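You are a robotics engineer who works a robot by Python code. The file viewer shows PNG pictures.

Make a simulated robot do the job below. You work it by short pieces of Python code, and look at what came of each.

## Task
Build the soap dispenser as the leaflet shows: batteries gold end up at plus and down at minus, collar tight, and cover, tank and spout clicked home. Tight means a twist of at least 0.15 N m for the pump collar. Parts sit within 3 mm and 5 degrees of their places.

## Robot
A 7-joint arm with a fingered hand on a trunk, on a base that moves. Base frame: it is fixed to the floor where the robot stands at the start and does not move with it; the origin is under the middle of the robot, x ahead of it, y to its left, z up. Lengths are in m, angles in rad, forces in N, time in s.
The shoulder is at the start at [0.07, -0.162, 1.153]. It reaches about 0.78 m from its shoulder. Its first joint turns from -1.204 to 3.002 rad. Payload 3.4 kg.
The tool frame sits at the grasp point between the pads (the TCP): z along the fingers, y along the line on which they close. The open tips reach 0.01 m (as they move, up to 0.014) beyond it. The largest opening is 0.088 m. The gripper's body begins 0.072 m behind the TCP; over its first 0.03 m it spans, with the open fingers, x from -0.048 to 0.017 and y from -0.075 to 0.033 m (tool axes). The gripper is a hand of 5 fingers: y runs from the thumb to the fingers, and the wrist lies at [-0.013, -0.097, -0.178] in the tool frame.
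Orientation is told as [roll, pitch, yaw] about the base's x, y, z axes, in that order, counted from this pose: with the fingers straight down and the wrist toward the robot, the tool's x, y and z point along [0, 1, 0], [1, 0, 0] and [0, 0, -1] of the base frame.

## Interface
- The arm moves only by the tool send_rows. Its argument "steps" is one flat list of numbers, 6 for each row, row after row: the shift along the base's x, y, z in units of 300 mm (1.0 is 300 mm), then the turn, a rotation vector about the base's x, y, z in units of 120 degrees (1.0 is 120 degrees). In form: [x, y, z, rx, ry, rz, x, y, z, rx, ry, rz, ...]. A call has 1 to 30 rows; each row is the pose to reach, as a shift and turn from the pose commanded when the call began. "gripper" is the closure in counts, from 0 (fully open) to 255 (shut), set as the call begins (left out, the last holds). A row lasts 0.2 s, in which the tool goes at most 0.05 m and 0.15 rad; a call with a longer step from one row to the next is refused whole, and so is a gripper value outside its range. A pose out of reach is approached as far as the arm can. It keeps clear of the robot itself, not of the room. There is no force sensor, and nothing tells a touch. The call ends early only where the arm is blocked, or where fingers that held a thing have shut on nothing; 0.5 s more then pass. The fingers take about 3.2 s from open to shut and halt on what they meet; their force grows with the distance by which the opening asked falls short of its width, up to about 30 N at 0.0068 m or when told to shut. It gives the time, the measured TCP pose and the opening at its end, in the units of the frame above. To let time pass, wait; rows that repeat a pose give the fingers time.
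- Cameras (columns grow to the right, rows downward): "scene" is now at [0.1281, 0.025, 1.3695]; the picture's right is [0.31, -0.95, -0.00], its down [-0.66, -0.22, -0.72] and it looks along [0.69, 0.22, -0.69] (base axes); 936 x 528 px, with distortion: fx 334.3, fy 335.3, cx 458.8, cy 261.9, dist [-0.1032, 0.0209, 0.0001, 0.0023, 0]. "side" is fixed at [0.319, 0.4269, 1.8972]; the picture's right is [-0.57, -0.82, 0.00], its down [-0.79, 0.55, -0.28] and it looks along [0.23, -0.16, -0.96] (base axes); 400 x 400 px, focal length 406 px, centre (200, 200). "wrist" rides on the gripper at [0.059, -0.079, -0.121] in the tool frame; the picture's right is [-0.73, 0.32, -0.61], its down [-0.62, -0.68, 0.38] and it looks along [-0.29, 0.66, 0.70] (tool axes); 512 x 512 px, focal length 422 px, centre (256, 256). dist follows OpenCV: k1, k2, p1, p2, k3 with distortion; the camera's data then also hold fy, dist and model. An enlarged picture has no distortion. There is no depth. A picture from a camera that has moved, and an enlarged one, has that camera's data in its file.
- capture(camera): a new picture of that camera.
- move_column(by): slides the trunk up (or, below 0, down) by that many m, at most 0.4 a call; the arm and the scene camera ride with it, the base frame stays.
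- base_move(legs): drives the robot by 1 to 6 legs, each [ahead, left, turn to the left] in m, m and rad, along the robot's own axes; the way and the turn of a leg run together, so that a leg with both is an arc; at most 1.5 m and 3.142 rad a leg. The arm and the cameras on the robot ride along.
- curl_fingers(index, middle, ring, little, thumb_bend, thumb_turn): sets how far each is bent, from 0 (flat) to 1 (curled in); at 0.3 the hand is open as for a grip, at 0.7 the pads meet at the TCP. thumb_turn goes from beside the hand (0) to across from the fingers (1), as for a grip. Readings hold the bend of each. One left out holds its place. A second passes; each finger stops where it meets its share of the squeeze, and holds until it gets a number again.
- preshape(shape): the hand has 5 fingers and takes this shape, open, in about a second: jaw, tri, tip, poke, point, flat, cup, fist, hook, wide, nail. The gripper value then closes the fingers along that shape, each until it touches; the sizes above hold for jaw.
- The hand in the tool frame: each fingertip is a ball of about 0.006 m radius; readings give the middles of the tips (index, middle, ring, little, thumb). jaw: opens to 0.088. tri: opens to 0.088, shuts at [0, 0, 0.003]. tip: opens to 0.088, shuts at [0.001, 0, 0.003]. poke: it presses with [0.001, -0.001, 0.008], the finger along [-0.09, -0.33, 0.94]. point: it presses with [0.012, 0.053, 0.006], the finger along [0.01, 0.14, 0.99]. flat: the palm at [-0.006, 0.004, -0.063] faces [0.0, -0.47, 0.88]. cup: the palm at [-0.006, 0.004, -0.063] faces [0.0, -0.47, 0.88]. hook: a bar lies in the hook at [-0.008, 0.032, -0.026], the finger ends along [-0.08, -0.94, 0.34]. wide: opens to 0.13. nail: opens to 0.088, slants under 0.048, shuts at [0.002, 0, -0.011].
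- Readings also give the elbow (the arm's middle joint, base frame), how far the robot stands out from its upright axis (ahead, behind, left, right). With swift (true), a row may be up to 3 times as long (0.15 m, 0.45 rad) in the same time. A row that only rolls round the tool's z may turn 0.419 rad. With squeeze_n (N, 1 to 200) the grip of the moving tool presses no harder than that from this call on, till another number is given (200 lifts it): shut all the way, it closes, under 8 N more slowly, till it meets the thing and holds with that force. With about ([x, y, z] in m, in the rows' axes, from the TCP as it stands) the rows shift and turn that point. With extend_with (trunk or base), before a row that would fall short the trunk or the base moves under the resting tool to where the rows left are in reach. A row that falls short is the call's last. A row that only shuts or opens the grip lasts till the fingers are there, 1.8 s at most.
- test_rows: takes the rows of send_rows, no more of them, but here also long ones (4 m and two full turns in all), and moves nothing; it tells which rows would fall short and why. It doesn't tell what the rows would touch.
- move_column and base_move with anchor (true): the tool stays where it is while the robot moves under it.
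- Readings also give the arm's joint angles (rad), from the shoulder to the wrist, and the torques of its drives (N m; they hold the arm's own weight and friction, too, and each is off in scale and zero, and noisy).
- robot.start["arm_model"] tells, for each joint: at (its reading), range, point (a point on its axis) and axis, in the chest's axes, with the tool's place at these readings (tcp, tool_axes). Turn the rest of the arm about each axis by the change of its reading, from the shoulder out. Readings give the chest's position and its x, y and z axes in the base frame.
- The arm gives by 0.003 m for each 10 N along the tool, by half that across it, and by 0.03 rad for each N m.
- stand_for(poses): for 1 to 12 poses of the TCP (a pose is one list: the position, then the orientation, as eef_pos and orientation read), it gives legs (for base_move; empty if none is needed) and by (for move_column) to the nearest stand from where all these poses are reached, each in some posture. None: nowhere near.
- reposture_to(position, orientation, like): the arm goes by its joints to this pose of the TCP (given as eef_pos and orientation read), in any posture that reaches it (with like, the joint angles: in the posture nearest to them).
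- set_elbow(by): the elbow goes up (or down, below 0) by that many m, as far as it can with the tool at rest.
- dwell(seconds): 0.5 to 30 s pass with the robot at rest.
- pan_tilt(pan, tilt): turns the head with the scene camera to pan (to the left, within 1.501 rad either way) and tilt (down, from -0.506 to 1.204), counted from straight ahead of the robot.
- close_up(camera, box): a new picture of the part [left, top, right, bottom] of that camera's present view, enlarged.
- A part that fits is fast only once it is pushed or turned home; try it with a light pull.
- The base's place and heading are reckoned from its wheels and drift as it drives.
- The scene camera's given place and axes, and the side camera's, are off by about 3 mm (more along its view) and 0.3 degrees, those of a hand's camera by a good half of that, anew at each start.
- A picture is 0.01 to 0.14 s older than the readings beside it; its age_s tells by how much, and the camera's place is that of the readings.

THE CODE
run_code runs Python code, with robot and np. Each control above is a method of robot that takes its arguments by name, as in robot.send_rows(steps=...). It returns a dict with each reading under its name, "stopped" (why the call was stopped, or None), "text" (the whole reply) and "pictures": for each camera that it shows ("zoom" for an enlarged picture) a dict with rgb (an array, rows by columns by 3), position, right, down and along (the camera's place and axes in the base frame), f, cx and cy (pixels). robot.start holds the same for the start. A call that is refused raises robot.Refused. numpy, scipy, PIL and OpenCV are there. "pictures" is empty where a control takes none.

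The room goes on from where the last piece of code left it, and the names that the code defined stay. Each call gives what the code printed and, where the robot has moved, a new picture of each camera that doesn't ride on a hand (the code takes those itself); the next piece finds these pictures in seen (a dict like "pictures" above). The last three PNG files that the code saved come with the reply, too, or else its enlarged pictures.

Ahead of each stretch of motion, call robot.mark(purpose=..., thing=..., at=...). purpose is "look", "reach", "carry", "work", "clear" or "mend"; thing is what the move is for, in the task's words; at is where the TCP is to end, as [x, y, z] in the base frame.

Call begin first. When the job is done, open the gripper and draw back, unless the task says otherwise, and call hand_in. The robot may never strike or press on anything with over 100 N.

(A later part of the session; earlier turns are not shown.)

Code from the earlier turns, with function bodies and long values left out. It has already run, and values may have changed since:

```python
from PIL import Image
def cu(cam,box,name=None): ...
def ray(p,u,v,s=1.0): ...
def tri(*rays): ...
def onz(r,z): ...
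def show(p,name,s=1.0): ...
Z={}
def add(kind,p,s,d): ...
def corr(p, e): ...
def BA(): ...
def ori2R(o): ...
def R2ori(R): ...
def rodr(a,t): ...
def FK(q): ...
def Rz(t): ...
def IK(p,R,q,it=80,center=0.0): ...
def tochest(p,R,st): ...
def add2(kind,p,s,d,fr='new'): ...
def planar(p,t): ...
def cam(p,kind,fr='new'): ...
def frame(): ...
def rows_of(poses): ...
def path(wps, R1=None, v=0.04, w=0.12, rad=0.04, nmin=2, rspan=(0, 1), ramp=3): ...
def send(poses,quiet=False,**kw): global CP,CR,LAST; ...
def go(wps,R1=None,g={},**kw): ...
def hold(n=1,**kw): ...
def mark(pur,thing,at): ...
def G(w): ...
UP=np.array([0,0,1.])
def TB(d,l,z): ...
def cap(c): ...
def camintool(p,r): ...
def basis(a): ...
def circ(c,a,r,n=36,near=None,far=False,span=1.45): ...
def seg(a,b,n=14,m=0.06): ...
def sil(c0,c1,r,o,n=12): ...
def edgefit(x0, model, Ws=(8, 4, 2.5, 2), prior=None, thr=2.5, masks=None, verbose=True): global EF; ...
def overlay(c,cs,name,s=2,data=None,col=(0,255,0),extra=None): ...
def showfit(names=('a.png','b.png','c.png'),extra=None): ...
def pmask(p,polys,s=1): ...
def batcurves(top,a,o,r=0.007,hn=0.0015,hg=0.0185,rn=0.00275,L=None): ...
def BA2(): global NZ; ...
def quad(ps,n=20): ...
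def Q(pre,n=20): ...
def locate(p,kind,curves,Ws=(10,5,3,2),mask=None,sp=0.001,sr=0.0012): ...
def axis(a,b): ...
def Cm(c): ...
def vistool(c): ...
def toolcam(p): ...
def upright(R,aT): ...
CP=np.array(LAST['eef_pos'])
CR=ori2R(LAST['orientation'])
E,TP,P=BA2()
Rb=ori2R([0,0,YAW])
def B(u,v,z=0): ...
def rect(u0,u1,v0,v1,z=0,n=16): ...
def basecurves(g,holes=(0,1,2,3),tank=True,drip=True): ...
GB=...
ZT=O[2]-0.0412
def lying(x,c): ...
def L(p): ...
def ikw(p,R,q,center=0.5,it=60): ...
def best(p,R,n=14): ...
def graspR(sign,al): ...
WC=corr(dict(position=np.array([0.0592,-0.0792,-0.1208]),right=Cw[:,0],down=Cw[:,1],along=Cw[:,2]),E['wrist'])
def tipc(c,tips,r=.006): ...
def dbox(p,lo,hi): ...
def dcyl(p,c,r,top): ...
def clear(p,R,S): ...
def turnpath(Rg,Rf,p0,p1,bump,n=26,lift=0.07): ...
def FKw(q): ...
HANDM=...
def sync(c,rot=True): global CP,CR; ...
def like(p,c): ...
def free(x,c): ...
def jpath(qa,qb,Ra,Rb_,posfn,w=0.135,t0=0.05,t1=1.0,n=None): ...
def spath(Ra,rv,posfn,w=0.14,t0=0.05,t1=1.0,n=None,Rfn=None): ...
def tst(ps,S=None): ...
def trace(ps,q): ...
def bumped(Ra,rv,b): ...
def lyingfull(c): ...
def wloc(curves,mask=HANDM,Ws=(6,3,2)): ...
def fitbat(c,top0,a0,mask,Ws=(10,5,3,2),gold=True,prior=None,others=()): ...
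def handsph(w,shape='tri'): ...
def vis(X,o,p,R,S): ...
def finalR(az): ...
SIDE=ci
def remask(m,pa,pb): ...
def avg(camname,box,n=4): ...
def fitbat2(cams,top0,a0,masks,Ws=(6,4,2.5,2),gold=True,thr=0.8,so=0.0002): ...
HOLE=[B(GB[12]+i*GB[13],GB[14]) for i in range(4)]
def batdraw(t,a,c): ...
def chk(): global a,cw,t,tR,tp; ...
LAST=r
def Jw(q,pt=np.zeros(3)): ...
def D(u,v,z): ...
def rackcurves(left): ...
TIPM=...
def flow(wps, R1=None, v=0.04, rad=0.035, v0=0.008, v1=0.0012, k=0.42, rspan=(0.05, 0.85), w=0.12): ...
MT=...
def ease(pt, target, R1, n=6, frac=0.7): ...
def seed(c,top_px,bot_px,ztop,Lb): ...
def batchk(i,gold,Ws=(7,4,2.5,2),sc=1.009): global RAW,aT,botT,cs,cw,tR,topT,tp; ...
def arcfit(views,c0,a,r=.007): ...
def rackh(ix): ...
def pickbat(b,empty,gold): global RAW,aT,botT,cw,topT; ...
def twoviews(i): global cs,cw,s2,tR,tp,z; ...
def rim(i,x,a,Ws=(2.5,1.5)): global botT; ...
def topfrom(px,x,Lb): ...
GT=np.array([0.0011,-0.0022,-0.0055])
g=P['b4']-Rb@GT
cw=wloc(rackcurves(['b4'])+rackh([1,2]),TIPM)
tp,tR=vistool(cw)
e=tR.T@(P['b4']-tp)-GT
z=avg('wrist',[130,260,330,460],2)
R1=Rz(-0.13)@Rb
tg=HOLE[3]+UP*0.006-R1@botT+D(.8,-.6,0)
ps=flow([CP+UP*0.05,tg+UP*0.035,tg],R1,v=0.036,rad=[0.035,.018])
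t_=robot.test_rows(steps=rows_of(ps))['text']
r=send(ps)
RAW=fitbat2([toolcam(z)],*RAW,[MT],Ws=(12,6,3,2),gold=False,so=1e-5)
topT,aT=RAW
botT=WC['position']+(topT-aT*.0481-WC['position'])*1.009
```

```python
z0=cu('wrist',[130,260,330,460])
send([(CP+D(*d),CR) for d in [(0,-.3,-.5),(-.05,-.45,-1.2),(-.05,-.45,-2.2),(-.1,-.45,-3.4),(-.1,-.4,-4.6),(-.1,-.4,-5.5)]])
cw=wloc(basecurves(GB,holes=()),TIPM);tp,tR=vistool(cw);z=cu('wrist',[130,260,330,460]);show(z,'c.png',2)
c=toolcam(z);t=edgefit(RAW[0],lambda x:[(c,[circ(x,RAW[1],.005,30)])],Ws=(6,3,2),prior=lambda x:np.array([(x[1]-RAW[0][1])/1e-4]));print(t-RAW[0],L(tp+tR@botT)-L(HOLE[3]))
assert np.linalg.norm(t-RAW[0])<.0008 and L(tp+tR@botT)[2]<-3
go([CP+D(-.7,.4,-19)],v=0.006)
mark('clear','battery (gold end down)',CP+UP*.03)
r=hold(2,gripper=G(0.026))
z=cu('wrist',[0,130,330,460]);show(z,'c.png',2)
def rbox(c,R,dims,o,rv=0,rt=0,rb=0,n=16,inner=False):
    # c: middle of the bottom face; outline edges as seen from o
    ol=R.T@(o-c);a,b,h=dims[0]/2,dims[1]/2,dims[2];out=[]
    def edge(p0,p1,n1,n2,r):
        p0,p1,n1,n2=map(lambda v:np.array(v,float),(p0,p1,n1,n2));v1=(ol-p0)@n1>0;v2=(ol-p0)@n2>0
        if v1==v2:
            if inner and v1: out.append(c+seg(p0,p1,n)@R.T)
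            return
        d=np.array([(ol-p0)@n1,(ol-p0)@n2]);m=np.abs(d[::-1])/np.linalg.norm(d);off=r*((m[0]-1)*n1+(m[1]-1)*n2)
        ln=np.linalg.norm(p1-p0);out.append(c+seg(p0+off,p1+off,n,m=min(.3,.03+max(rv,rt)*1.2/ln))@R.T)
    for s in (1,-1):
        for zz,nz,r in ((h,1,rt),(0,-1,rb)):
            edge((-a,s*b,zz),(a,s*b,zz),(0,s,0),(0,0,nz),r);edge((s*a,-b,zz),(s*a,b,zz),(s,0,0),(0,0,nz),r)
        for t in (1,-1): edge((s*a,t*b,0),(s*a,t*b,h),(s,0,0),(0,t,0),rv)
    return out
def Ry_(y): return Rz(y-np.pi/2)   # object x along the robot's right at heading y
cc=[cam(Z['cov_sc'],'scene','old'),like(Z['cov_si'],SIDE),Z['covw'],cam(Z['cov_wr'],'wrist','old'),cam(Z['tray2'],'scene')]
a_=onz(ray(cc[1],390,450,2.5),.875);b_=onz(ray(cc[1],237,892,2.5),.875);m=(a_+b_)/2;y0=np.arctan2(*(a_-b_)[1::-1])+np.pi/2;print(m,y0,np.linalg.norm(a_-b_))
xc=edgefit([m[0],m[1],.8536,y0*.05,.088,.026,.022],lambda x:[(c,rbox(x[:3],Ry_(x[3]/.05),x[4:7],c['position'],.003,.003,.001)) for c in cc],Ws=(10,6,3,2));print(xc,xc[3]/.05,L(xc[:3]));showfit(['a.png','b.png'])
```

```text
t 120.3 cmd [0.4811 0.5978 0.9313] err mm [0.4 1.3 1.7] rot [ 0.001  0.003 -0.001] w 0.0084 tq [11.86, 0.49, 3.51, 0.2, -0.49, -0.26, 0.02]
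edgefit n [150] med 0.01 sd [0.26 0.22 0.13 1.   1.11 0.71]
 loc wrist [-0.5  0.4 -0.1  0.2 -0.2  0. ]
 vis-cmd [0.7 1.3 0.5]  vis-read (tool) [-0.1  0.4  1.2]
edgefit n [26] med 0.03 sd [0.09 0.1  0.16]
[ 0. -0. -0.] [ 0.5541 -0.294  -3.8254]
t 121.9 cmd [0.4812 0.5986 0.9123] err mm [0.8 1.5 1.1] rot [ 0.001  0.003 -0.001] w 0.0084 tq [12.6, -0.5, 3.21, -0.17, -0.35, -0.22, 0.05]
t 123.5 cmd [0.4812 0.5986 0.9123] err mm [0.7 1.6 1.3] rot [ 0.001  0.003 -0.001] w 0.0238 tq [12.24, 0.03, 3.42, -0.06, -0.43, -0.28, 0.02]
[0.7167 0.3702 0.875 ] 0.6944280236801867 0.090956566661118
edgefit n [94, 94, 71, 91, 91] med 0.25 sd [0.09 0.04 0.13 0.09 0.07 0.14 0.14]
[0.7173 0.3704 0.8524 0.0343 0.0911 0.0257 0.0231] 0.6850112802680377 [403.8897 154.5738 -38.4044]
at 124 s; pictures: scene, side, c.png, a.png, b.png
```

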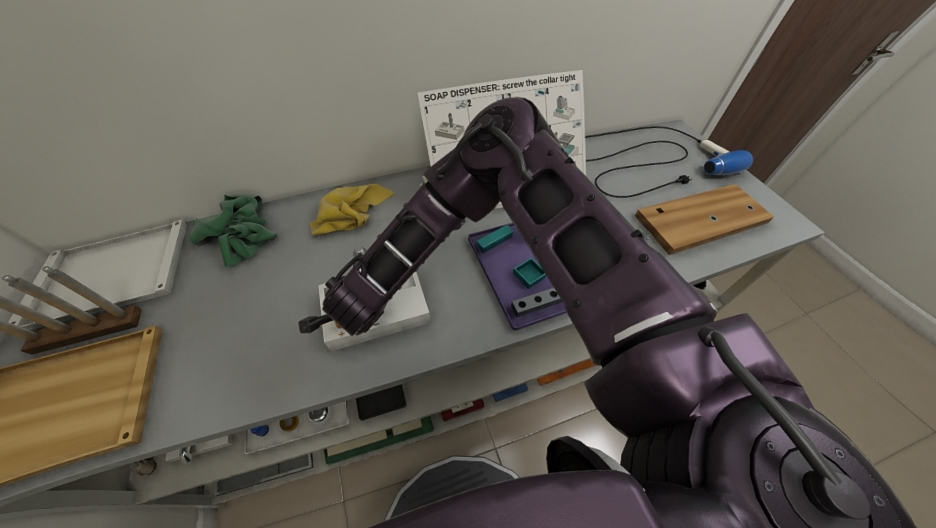

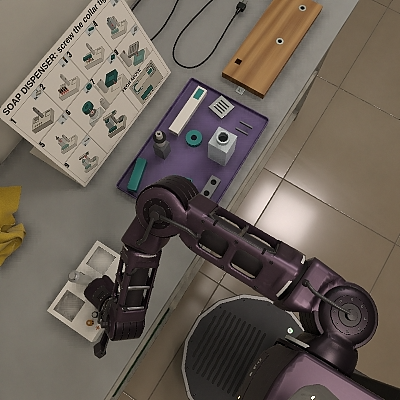

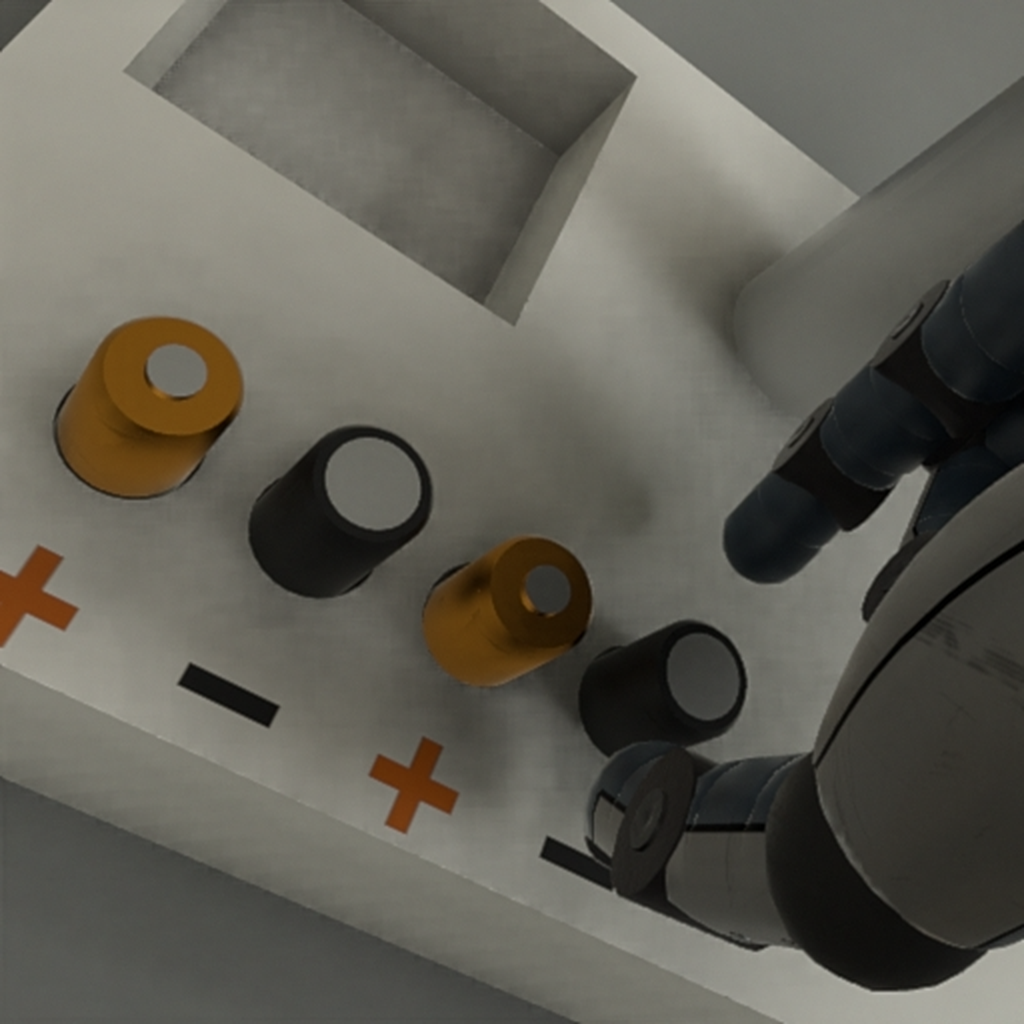

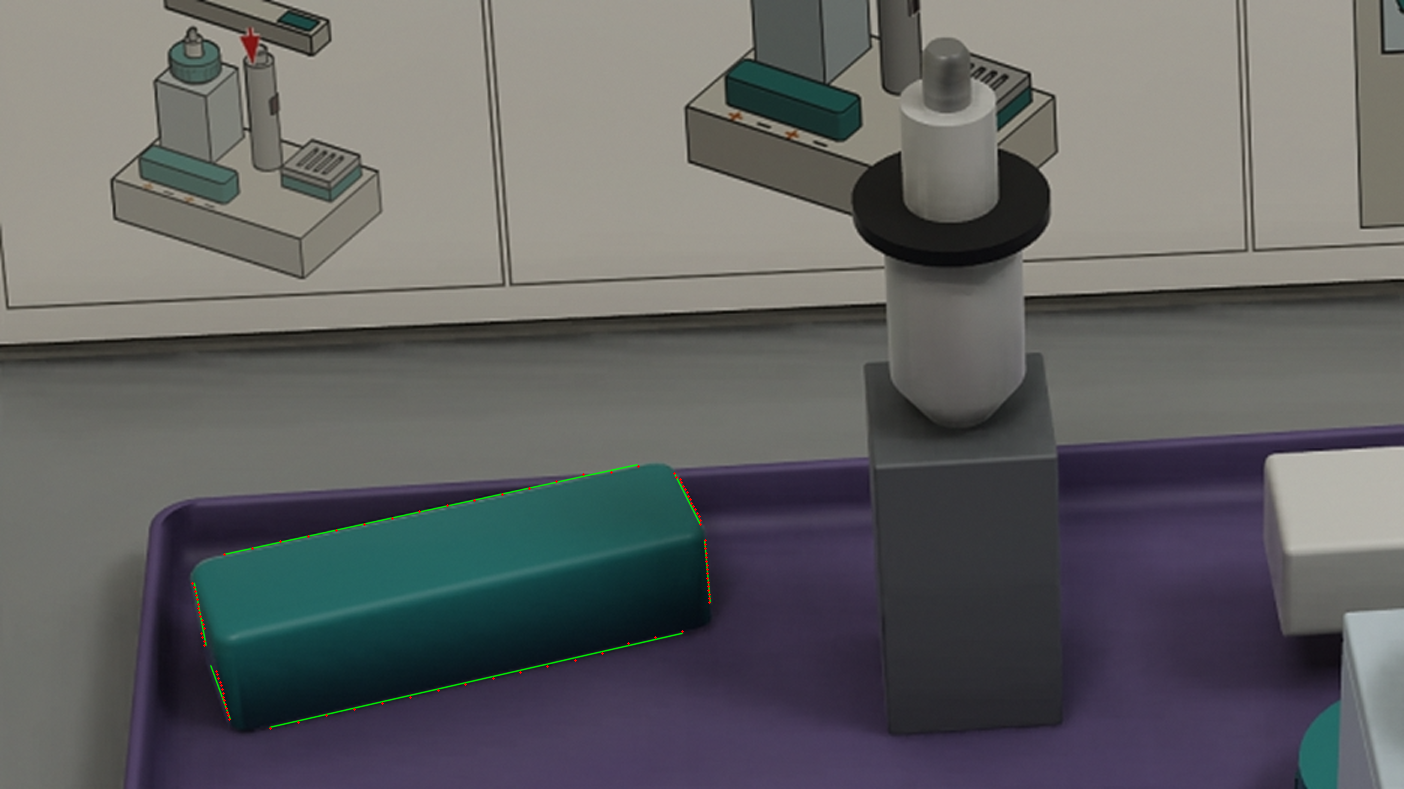

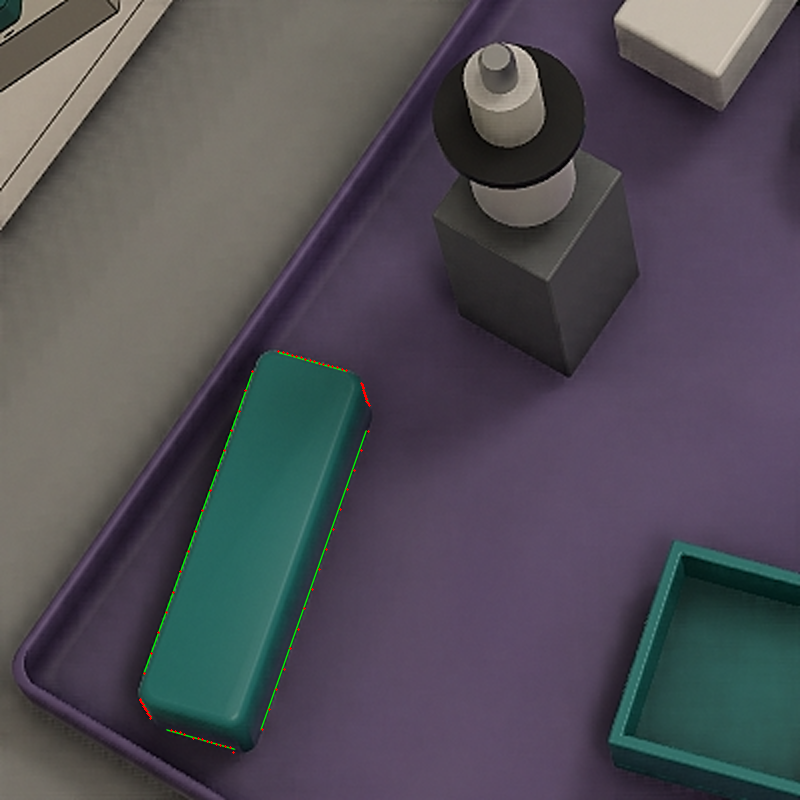

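```python
import inspect
p=cap('scene');show(p,'sc.png',1.5)
Z['t3']=cu('scene',[450,130,700,340],'t3.png')
Z['s3']=cu('side',[0,0,400,400],'s3.png')
print(LAST['text'])
```

```text
time: 123.5
eef_pos: [0.4819, 0.6002, 0.9136]
orientation: [0.002, 0.003, 0.275]
gripper_width: 0.0238
shape: tip
bend: [0.57, 0.93, 0.95, 0.97, 0.58, 1.0]
fingertips: [[0.0, 0.0197, 0.0033], [-0.0066, -0.0029, -0.0402], [-0.0208, -0.0052, -0.0465], [-0.0307, -0.0053, -0.0519], [-0.0005, -0.0189, 0.0014]]
joint angles: [1.628, 0.124, -2.246, 1.866, 0.782, -1.25, 2.248]
joint torques: [12.24, 0.03, 3.42, -0.06, -0.43, -0.28, 0.02]
elbow: [0.4924, 0.3809, 1.2541]
joints allow a turn about the tool's z of: [1.571, -3.142]
trunk travel left (down, up): [-0.741, 0.199]
robot x, y, heading: [0.073, 0.3796, 0.443]
stands out: [0.503, 0.261, 0.261, 0.261]
chest position: [0.0753, 0.3809, 1.2546]
chest axes: [[0.905, 0.4253, -0.0009], [-0.4253, 0.905, 0.0008], [0.0012, -0.0003, 1.0]]
head pan, tilt: [-0.351, 0.92]
at 124 s; pictures: sc.png, t3.png, s3.png
```

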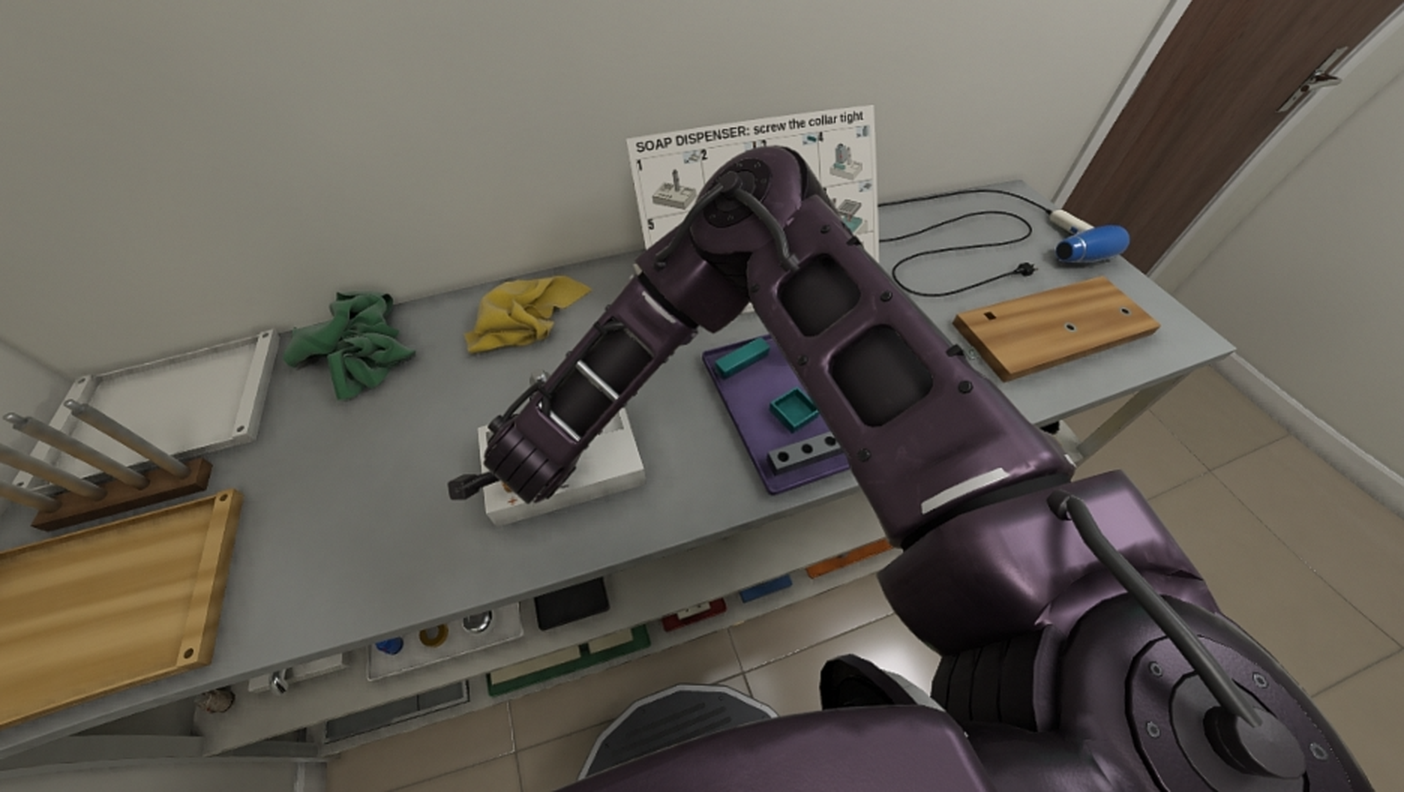

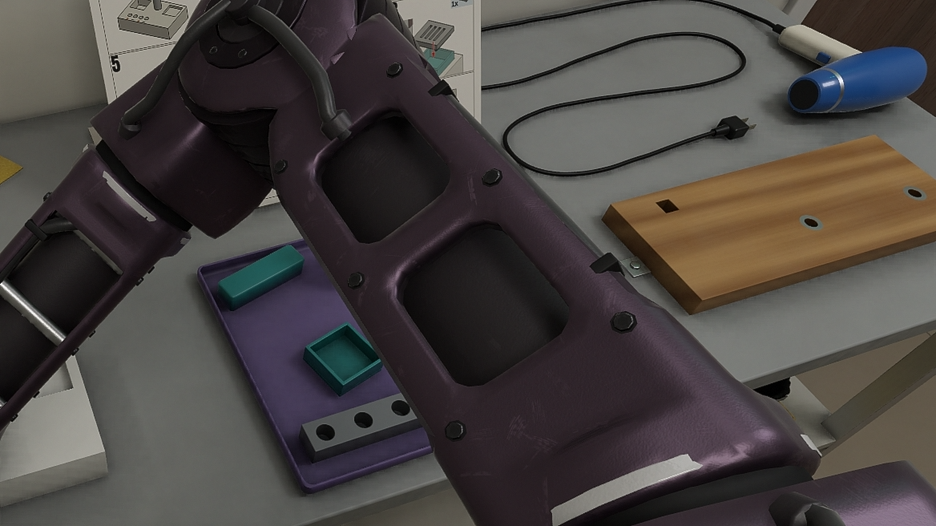

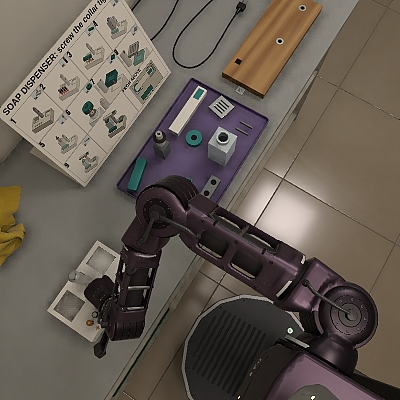

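```python
print(list(Z.keys()))
a=avg('side',[0,0,180,190],3)
im=Image.fromarray(a['rgb']).resize((1100,1160),Image.LANCZOS).rotate(-42,Image.BICUBIC,expand=True);im.save('a.png')
b=avg('scene',[460,210,540,260],3);show(b,'b.png',1.2);Z['cov3']=b
show(Z['covw'],'c.png',2)
print(xc)
```

```text
['bat_sc', 'bat_si', 'bat_wr', 'cov_sc', 'cov_si', 'cov_wr', 'tank_sc', 'tank_si', 'tank_wr', 'base2', 'tray2', 'tank2', 'w1', 'w2', 's2', 'w3', 's3', 'd1', 'd2', 'd3', 'e0', 'e1', 'e2', 'e3', 'e4', 'e5', 'n1', 'n2', 'n3', 'n4', 'n5', 'n6', 's6', 'i6', 't1', 't2', 't3', 'covw', 'pumpw']
[0.7173 0.3704 0.8524 0.0343 0.0911 0.0257 0.0231]
at 124 s; pictures: a.png, b.png, c.png
```

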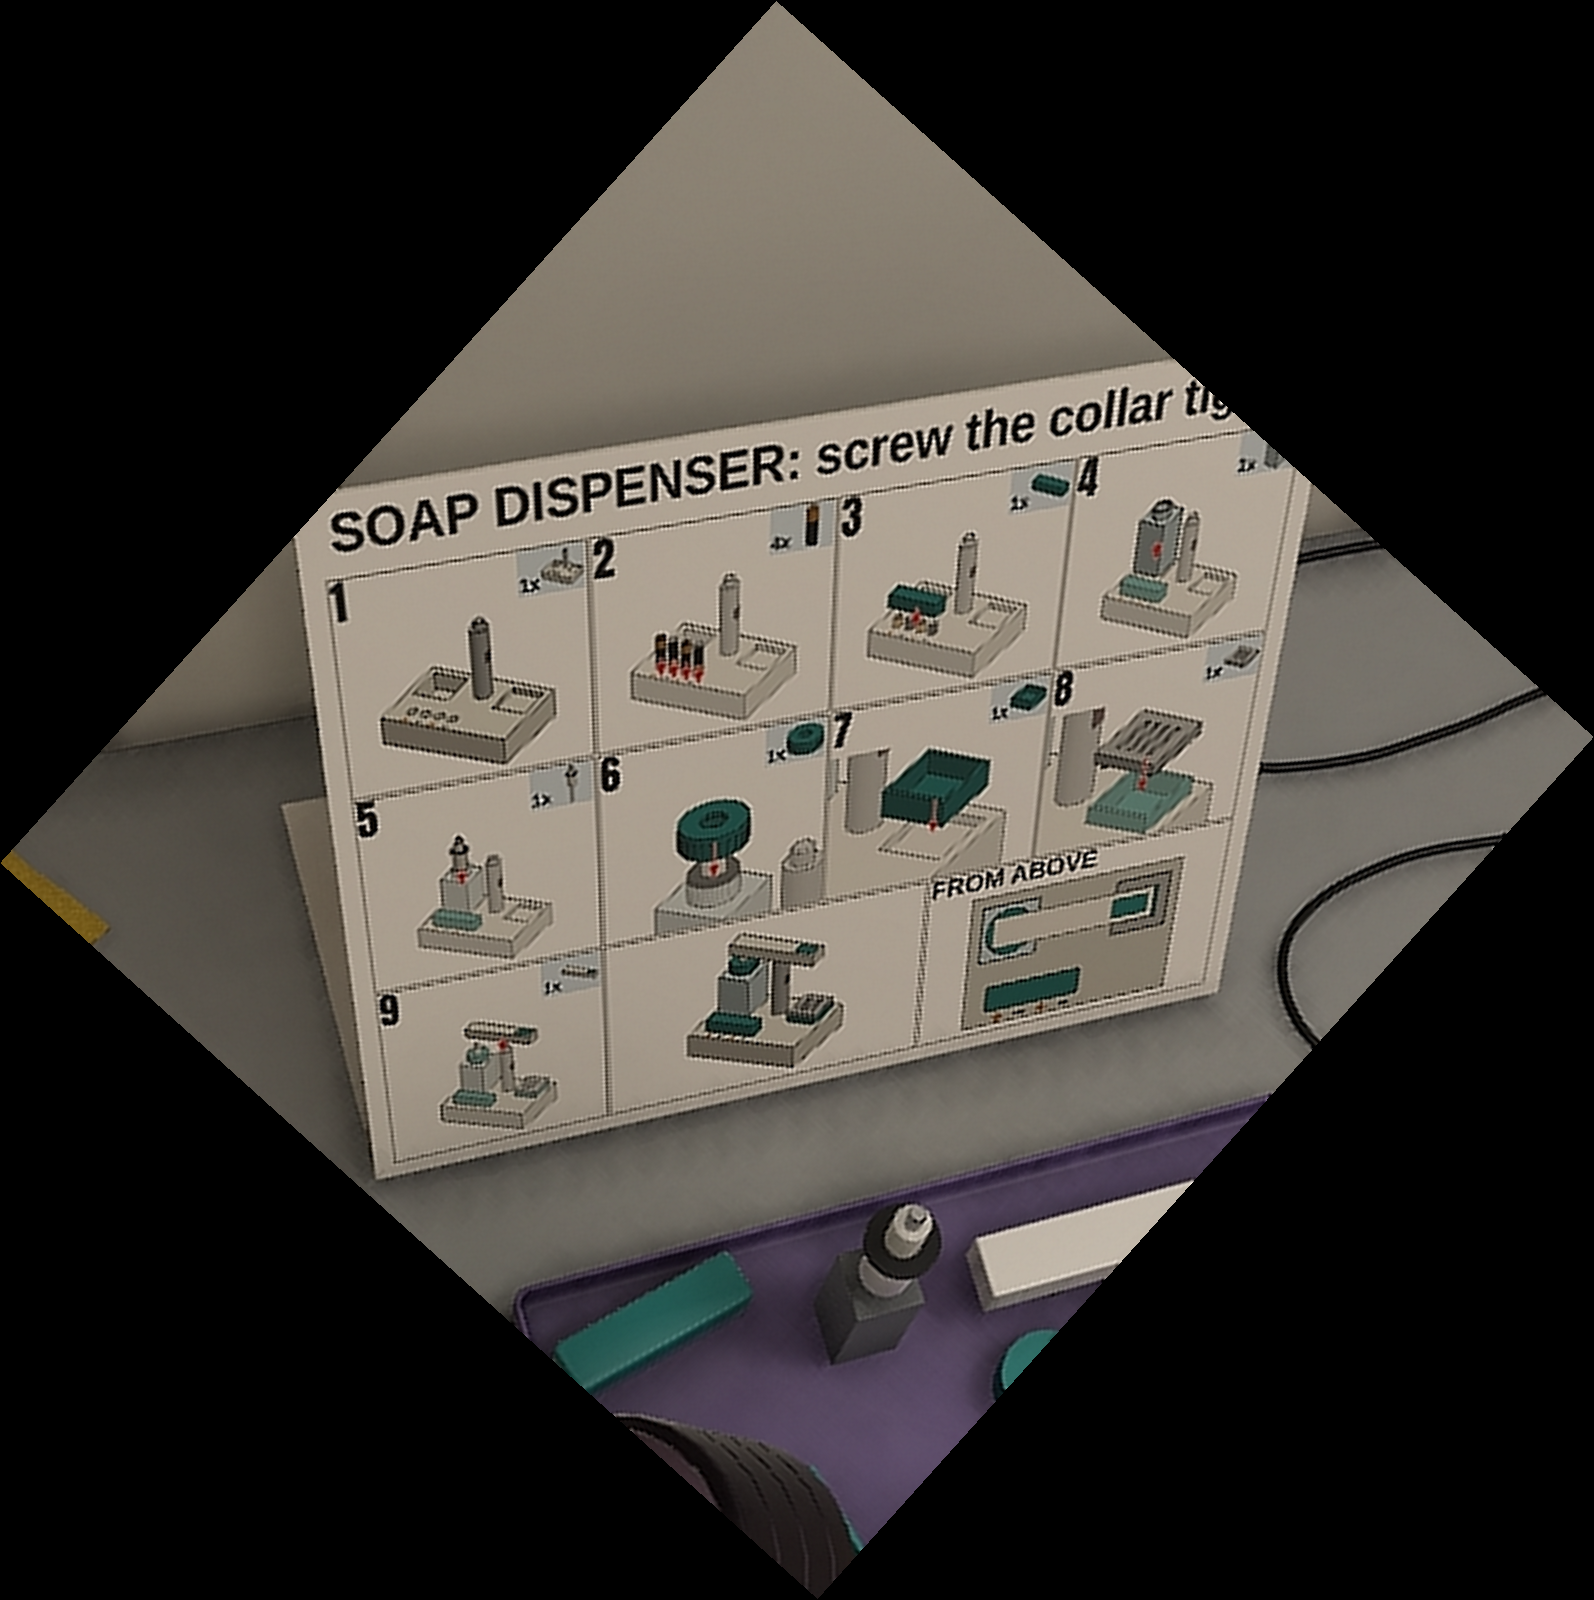

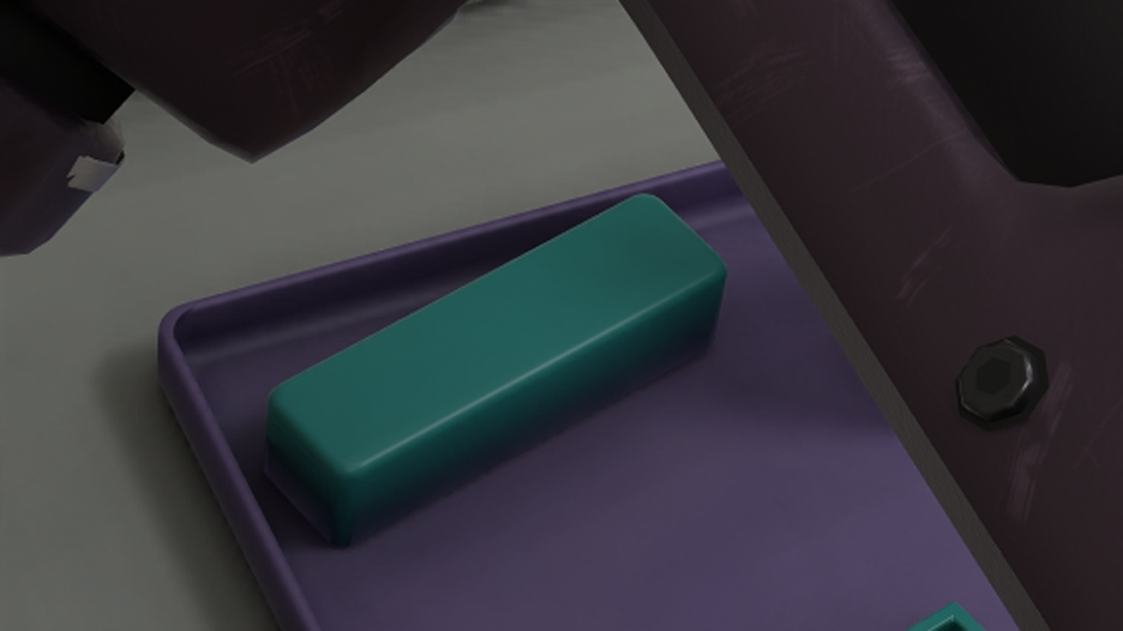

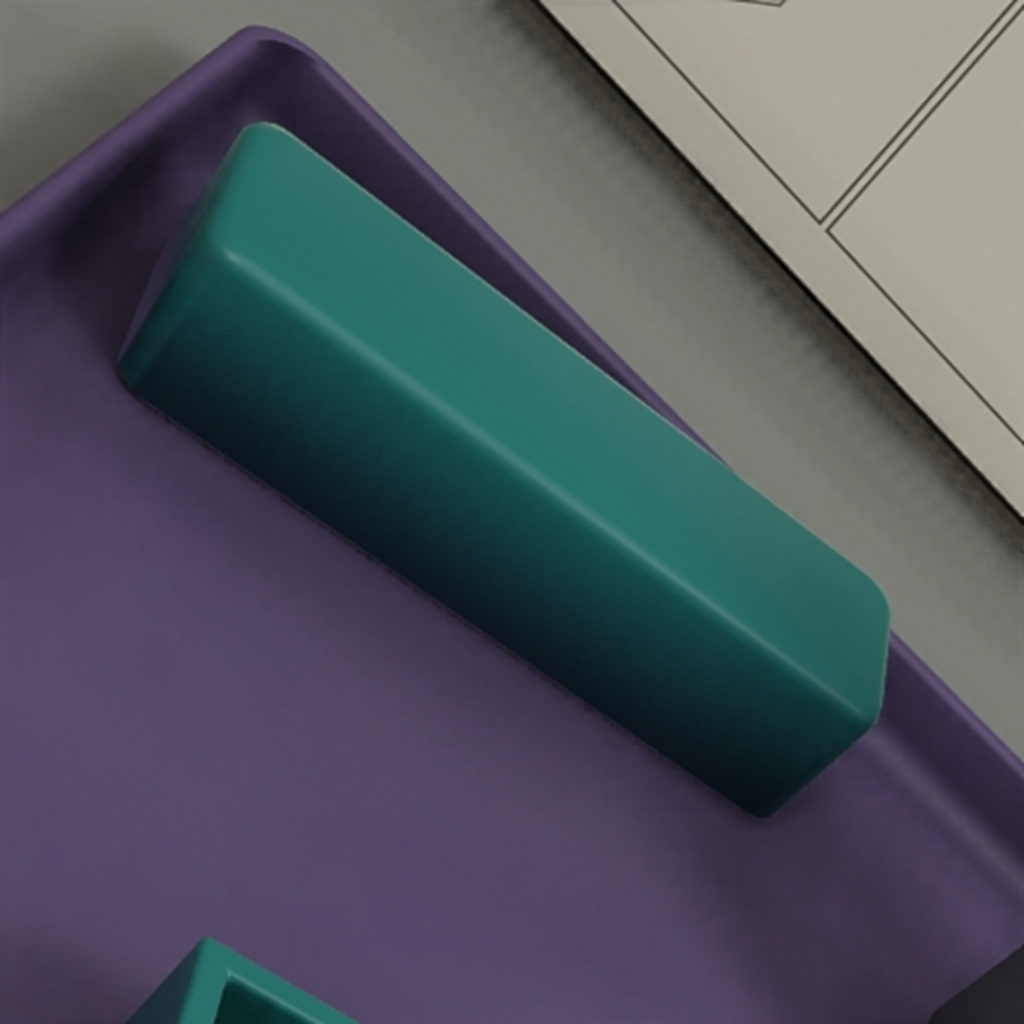

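```python
cw=Z['covw'];cs=cam(Z['cov3'],'scene')
HCOV=0.685;Rc=Ry_(HCOV);cc=xc[:3].copy()
lc=lambda X:(Rc.T@(X-cc)*1000).round(1)
X,e=tri(ray(cw,255,33,2),ray(cs,172,315,1.2));print('rim corner',X,e,lc(X))
zr=X[2]
for uv in [(330,75),(520,270),(700,440),(1000,750)]: print('rim',lc(onz(ray(cw,*uv,2),zr)))
for uv in [(300,277),(500,222),(700,170)]: print('rim s',lc(onz(ray(cs,*uv,1.2),zr)))
for uv in [(540,0),(800,280),(1020,520)]: print('leaf',lc(onz(ray(cw,*uv,2),ZT)))
overlay(cs,rbox(cc,Rc,xc[4:7],cs['position'],.003,.003,.001),'a.png',1.2)
print(xc, P.keys())
print(HANDM,TIPM)
```

```text
rim corner [0.7219 0.4327 0.8643] 0.0046252299318607195 [-45.4  42.9  11.9]
rim [-37.8  42.7  11.9]
rim [-8.9 34.2 11.9]
rim [19.7 28.4 11.9]
rim [71.9 12.9 11.9]
rim s [-17.1  38.7  11.9]
rim s [23.3 28.4 11.9]
rim s [64.  17.2 11.9]
leaf [-10.8 118.1  -2.8]
leaf [ 39.4 103.1  -2.8]
leaf [85.2 88.6 -2.8]
[0.7173 0.3704 0.8524 0.0343 0.0911 0.0257 0.0231] dict_keys(['BL', 'BR', 'FL', 'FR', 'b1', 'b2', 'b3', 'b4', 'botFL', 'botFR', 'col', 'dBL', 'dBR', 'dFL', 'dFR', 'gBL', 'gBR', 'gFL', 'gFR', 'h1', 'h2', 'h3', 'h4', 'kBL', 'kBR', 'kFL', 'kFR', 'kbFL', 'kbFR', 'neck', 'pin', 'plus1', 'plus2', 'ptop', 'rBL', 'rBR', 'rFL', 'rFR', 'sBL', 'sFL', 'sFR', 'sbFL', 'sbFR', 'tBL', 'tBR', 'tFL', 'tFR', 'tbBL', 'trBL', 'trBR', 'trFL', 'trFR', 'triBL', 'triBR', 'triFL', 'triFR', 'wBL', 'wBR', 'wFL', 'wFR'])
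[[(350, 740), (430, 540), (480, 470), (560, 390), (740, 320), (850, 330), (1024, 390), (1024, 1024), (930, 1024), (800, 820), (600, 930), (380, 880)]] [[(365, 780), (395, 735), (520, 735), (550, 640), (465, 635), (455, 590), (560, 480), (740, 320), (850, 330), (1024, 390), (1024, 1024), (930, 1024), (800, 800), (620, 900), (540, 900), (390, 850)]]
at 124 s; pictures: a.png
```

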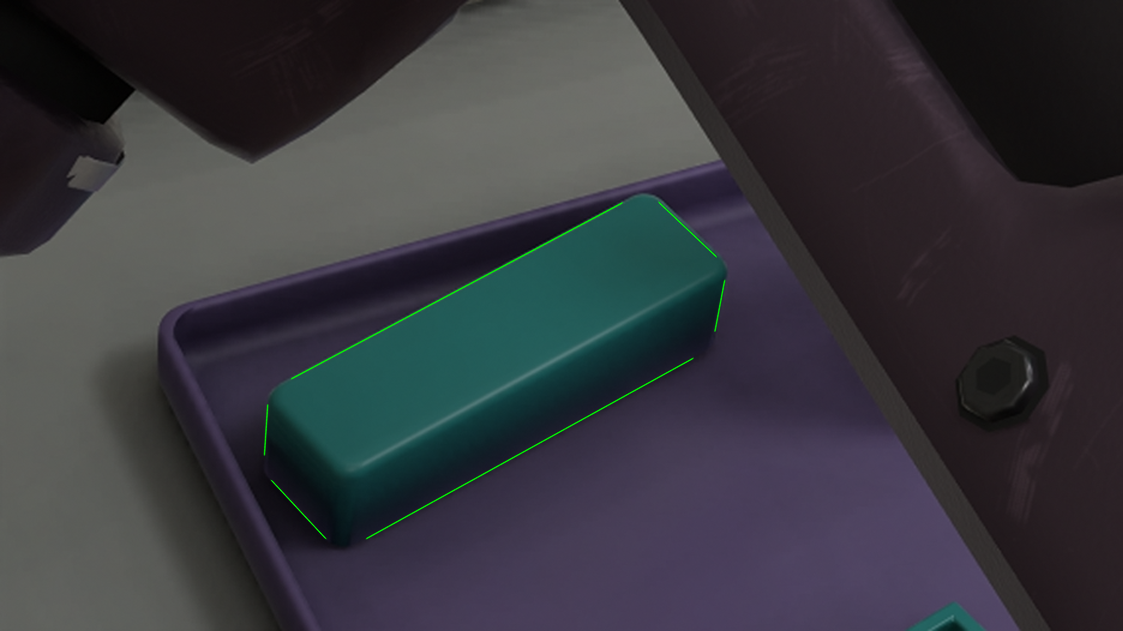

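```python
s=like(avg('side',[110,135,176,201],4),SIDE)
ex=[cc+seg([-40,42.5,12],[60,15.5,12],5,0)@Rc.T/1000]
overlay(s,rbox(cc,Rc,xc[4:7],s['position'],.003,.003,.001),'a.png',2.5,extra=ex)
overlay(cw,rbox(cc,Rc,xc[4:7],cw['position'],.003,.003,.001),'b.png',2,extra=ex)
overlay(cs,[],'c.png',1.2,extra=ex)
print(lc(s['position']),lc(cw['position']),lc(cs['position']))
```

```text
[-304.6 -264.7 1045.7] [ -74.  -251.3  184.2] [-363.7 -380.9  607.1]
at 124 s; pictures: a.png, b.png, c.png
```

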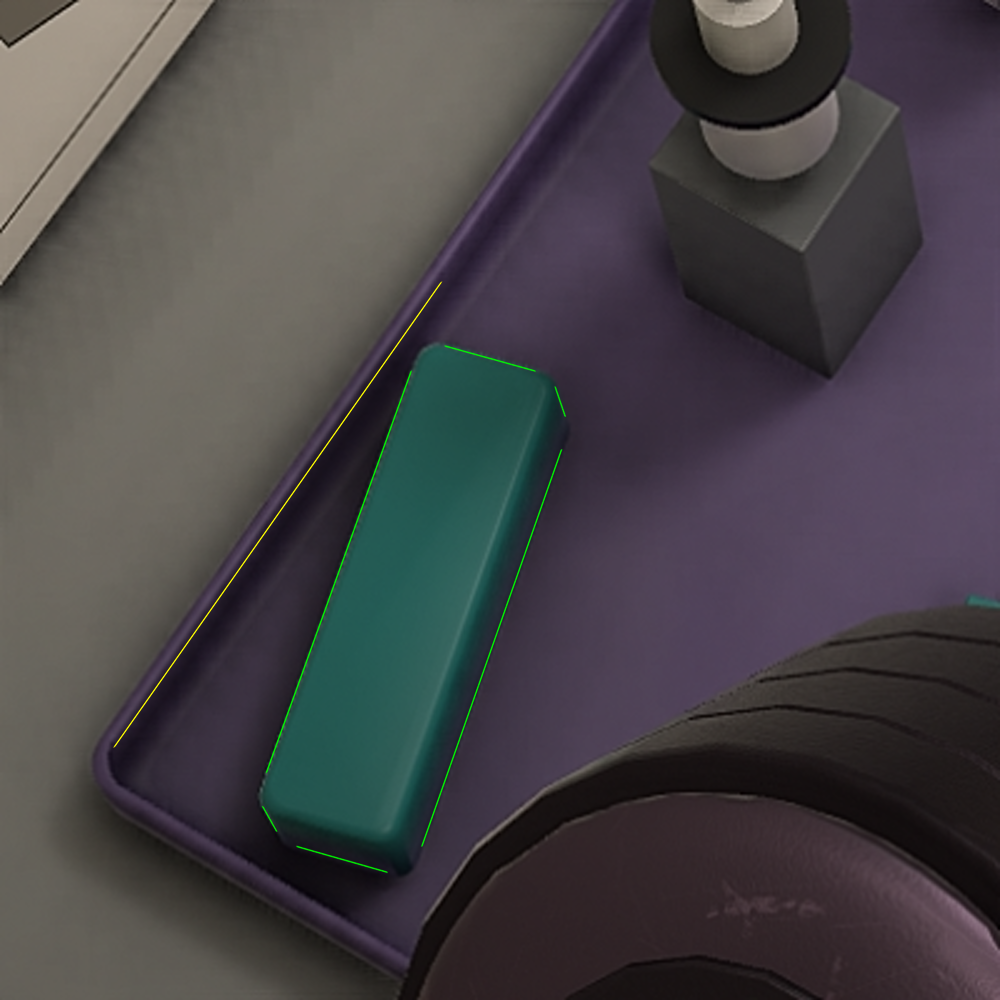

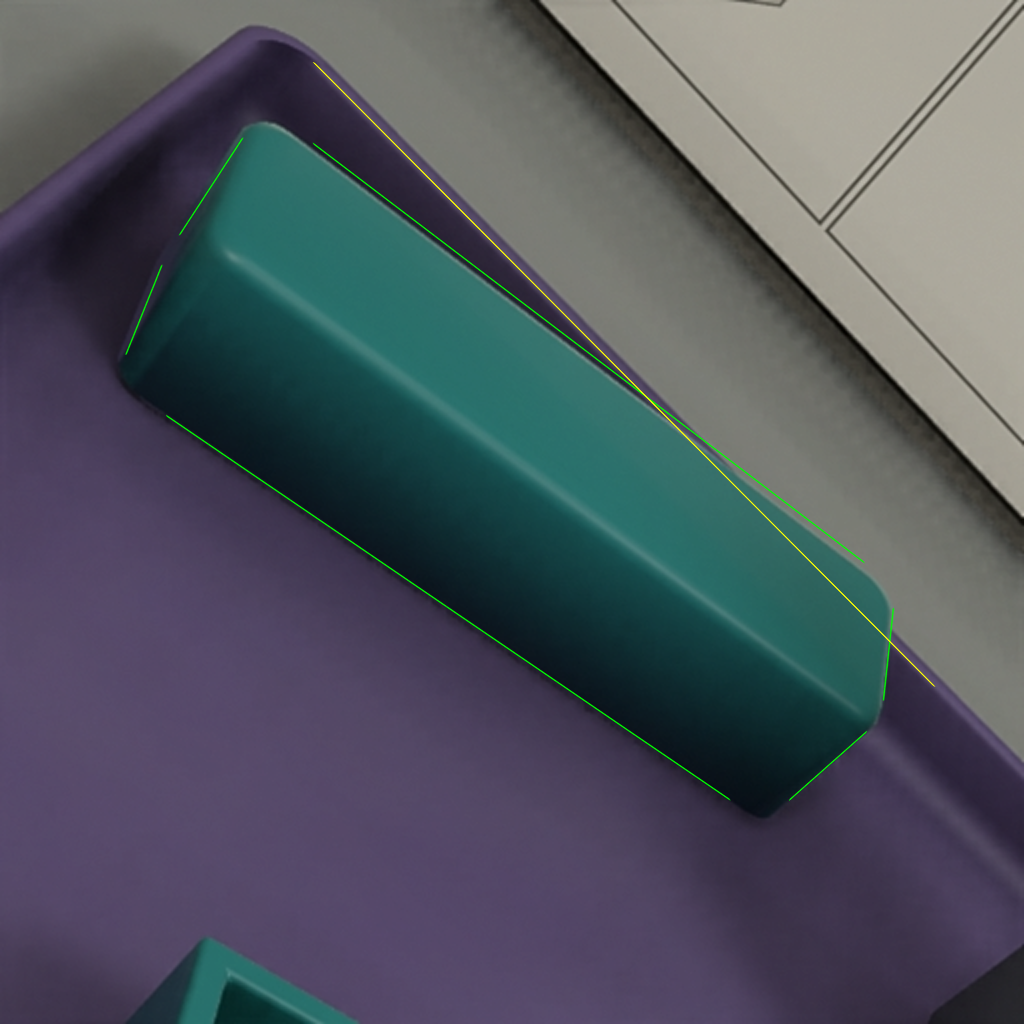

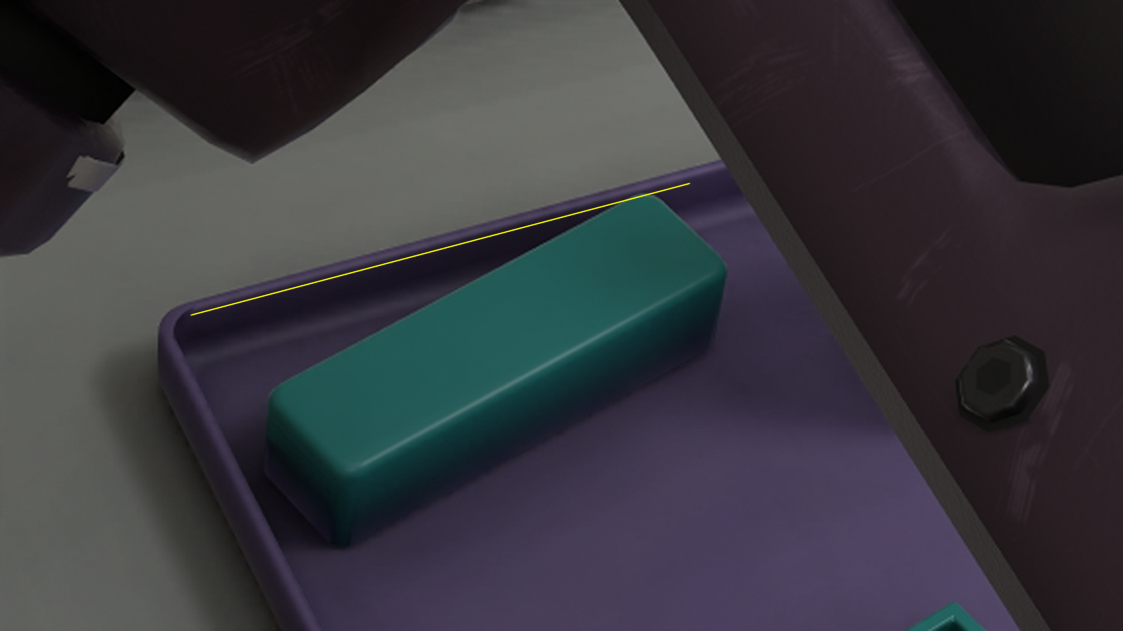

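```python
Rg=ori2R([0,0,HCOV])
pg=cc+UP*0.018+Rc@np.array([-0.001,0.002,0])   # TCP for the grasp
hov=pg+UP*0.042
ps=flow([CP+D(0,-4,45),B(0.185,0.02,0.068),hov+UP*0.03+D(-25,-15,0),hov],Rg,v=0.045,rad=0.04,v1=0.006,rspan=(0.25,0.9))
tst(ps,handsph(.024,'tip'));print(ps[-1][0])
q=trace(ps,LAST['joint angles'])
```

```text
15 every row is in reach [(51.8, 9), (18.5, 9), (14.4, 4)]
[0.7182 0.3724 0.9124]
[ 1.65  0.13 -2.24  1.89  0.79 -1.26  2.25] 0.0
[ 1.77  0.28 -2.25  2.07  0.8  -1.26  2.23] 0.0
[ 1.87  0.65 -2.47  2.01  0.6  -0.83  1.88] 0.0
[ 1.85  0.78 -2.57  1.59  0.94 -0.28  1.17] 0.0
[ 1.77  0.77 -2.57  1.42  1.27 -0.17  0.8 ] 0.0
[ 1.75  0.76 -2.57  1.38  1.38 -0.15  0.69] 0.0
at 124 s; pictures: scene, side
```

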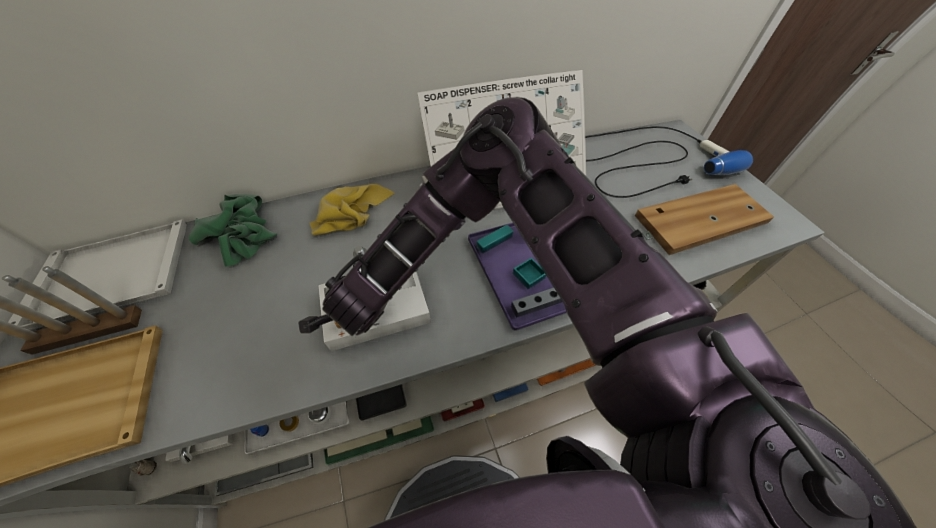

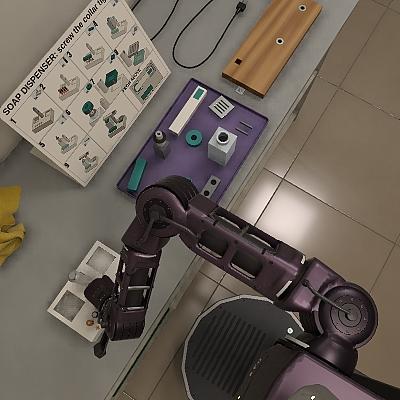

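```python
mark('reach','cover',pg)
send(ps)
r=robot.preshape(shape='tri');LAST=r;print(r['text'])
w=cap('wrist');Z['c1']=w
cw1=cam(w,'wrist');overlay(cw1,rbox(cc,Rc,xc[4:7],cw1['position'],.003,.003,.001),'a.png',2)
Z['base3']=avg('scene',[300,235,445,355],4);show(Z['base3'],'b.png',1.5)
```

```text
t 127.5 cmd [0.7182 0.3724 0.9124] err mm [-0.6  3.1  2.8] rot [-0.     0.    -0.003] w 0.0238 tq [12.21, 0.23, 4.05, -0.36, -0.15, 0.38, 0.04]
time: 128.4
eef_pos: [0.7177, 0.3755, 0.9153]
orientation: [0.0, 0.0, 0.682]
gripper_width: 0.0786
shape: tri
bend: [0.32, 0.33, 0.95, 0.97, 0.35, 0.98]
fingertips: [[0.008, 0.0494, 0.0021], [-0.0065, 0.0477, 0.0033], [-0.0208, -0.0052, -0.0465], [-0.0307, -0.0053, -0.0519], [-0.0003, -0.0487, 0.0009]]
joint angles: [1.559, 0.897, -2.157, 1.401, 1.286, -0.379, 0.55]
joint torques: [11.81, -0.42, 4.05, -0.43, -0.13, 0.46, 0.01]
elbow: [0.4909, 0.1495, 1.2366]
trunk travel left (down, up): [-0.741, 0.199]
robot x, y, heading: [0.073, 0.3796, 0.443]
stands out: [0.646, 0.261, 0.261, 0.462]
chest position: [0.0746, 0.3793, 1.2548]
chest axes: [[0.905, 0.4253, -0.0009], [-0.4253, 0.905, 0.0021], [0.0017, -0.0015, 1.0]]
head pan, tilt: [-0.351, 0.92]
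at 129 s; pictures: scene, side, a.png, b.png
```

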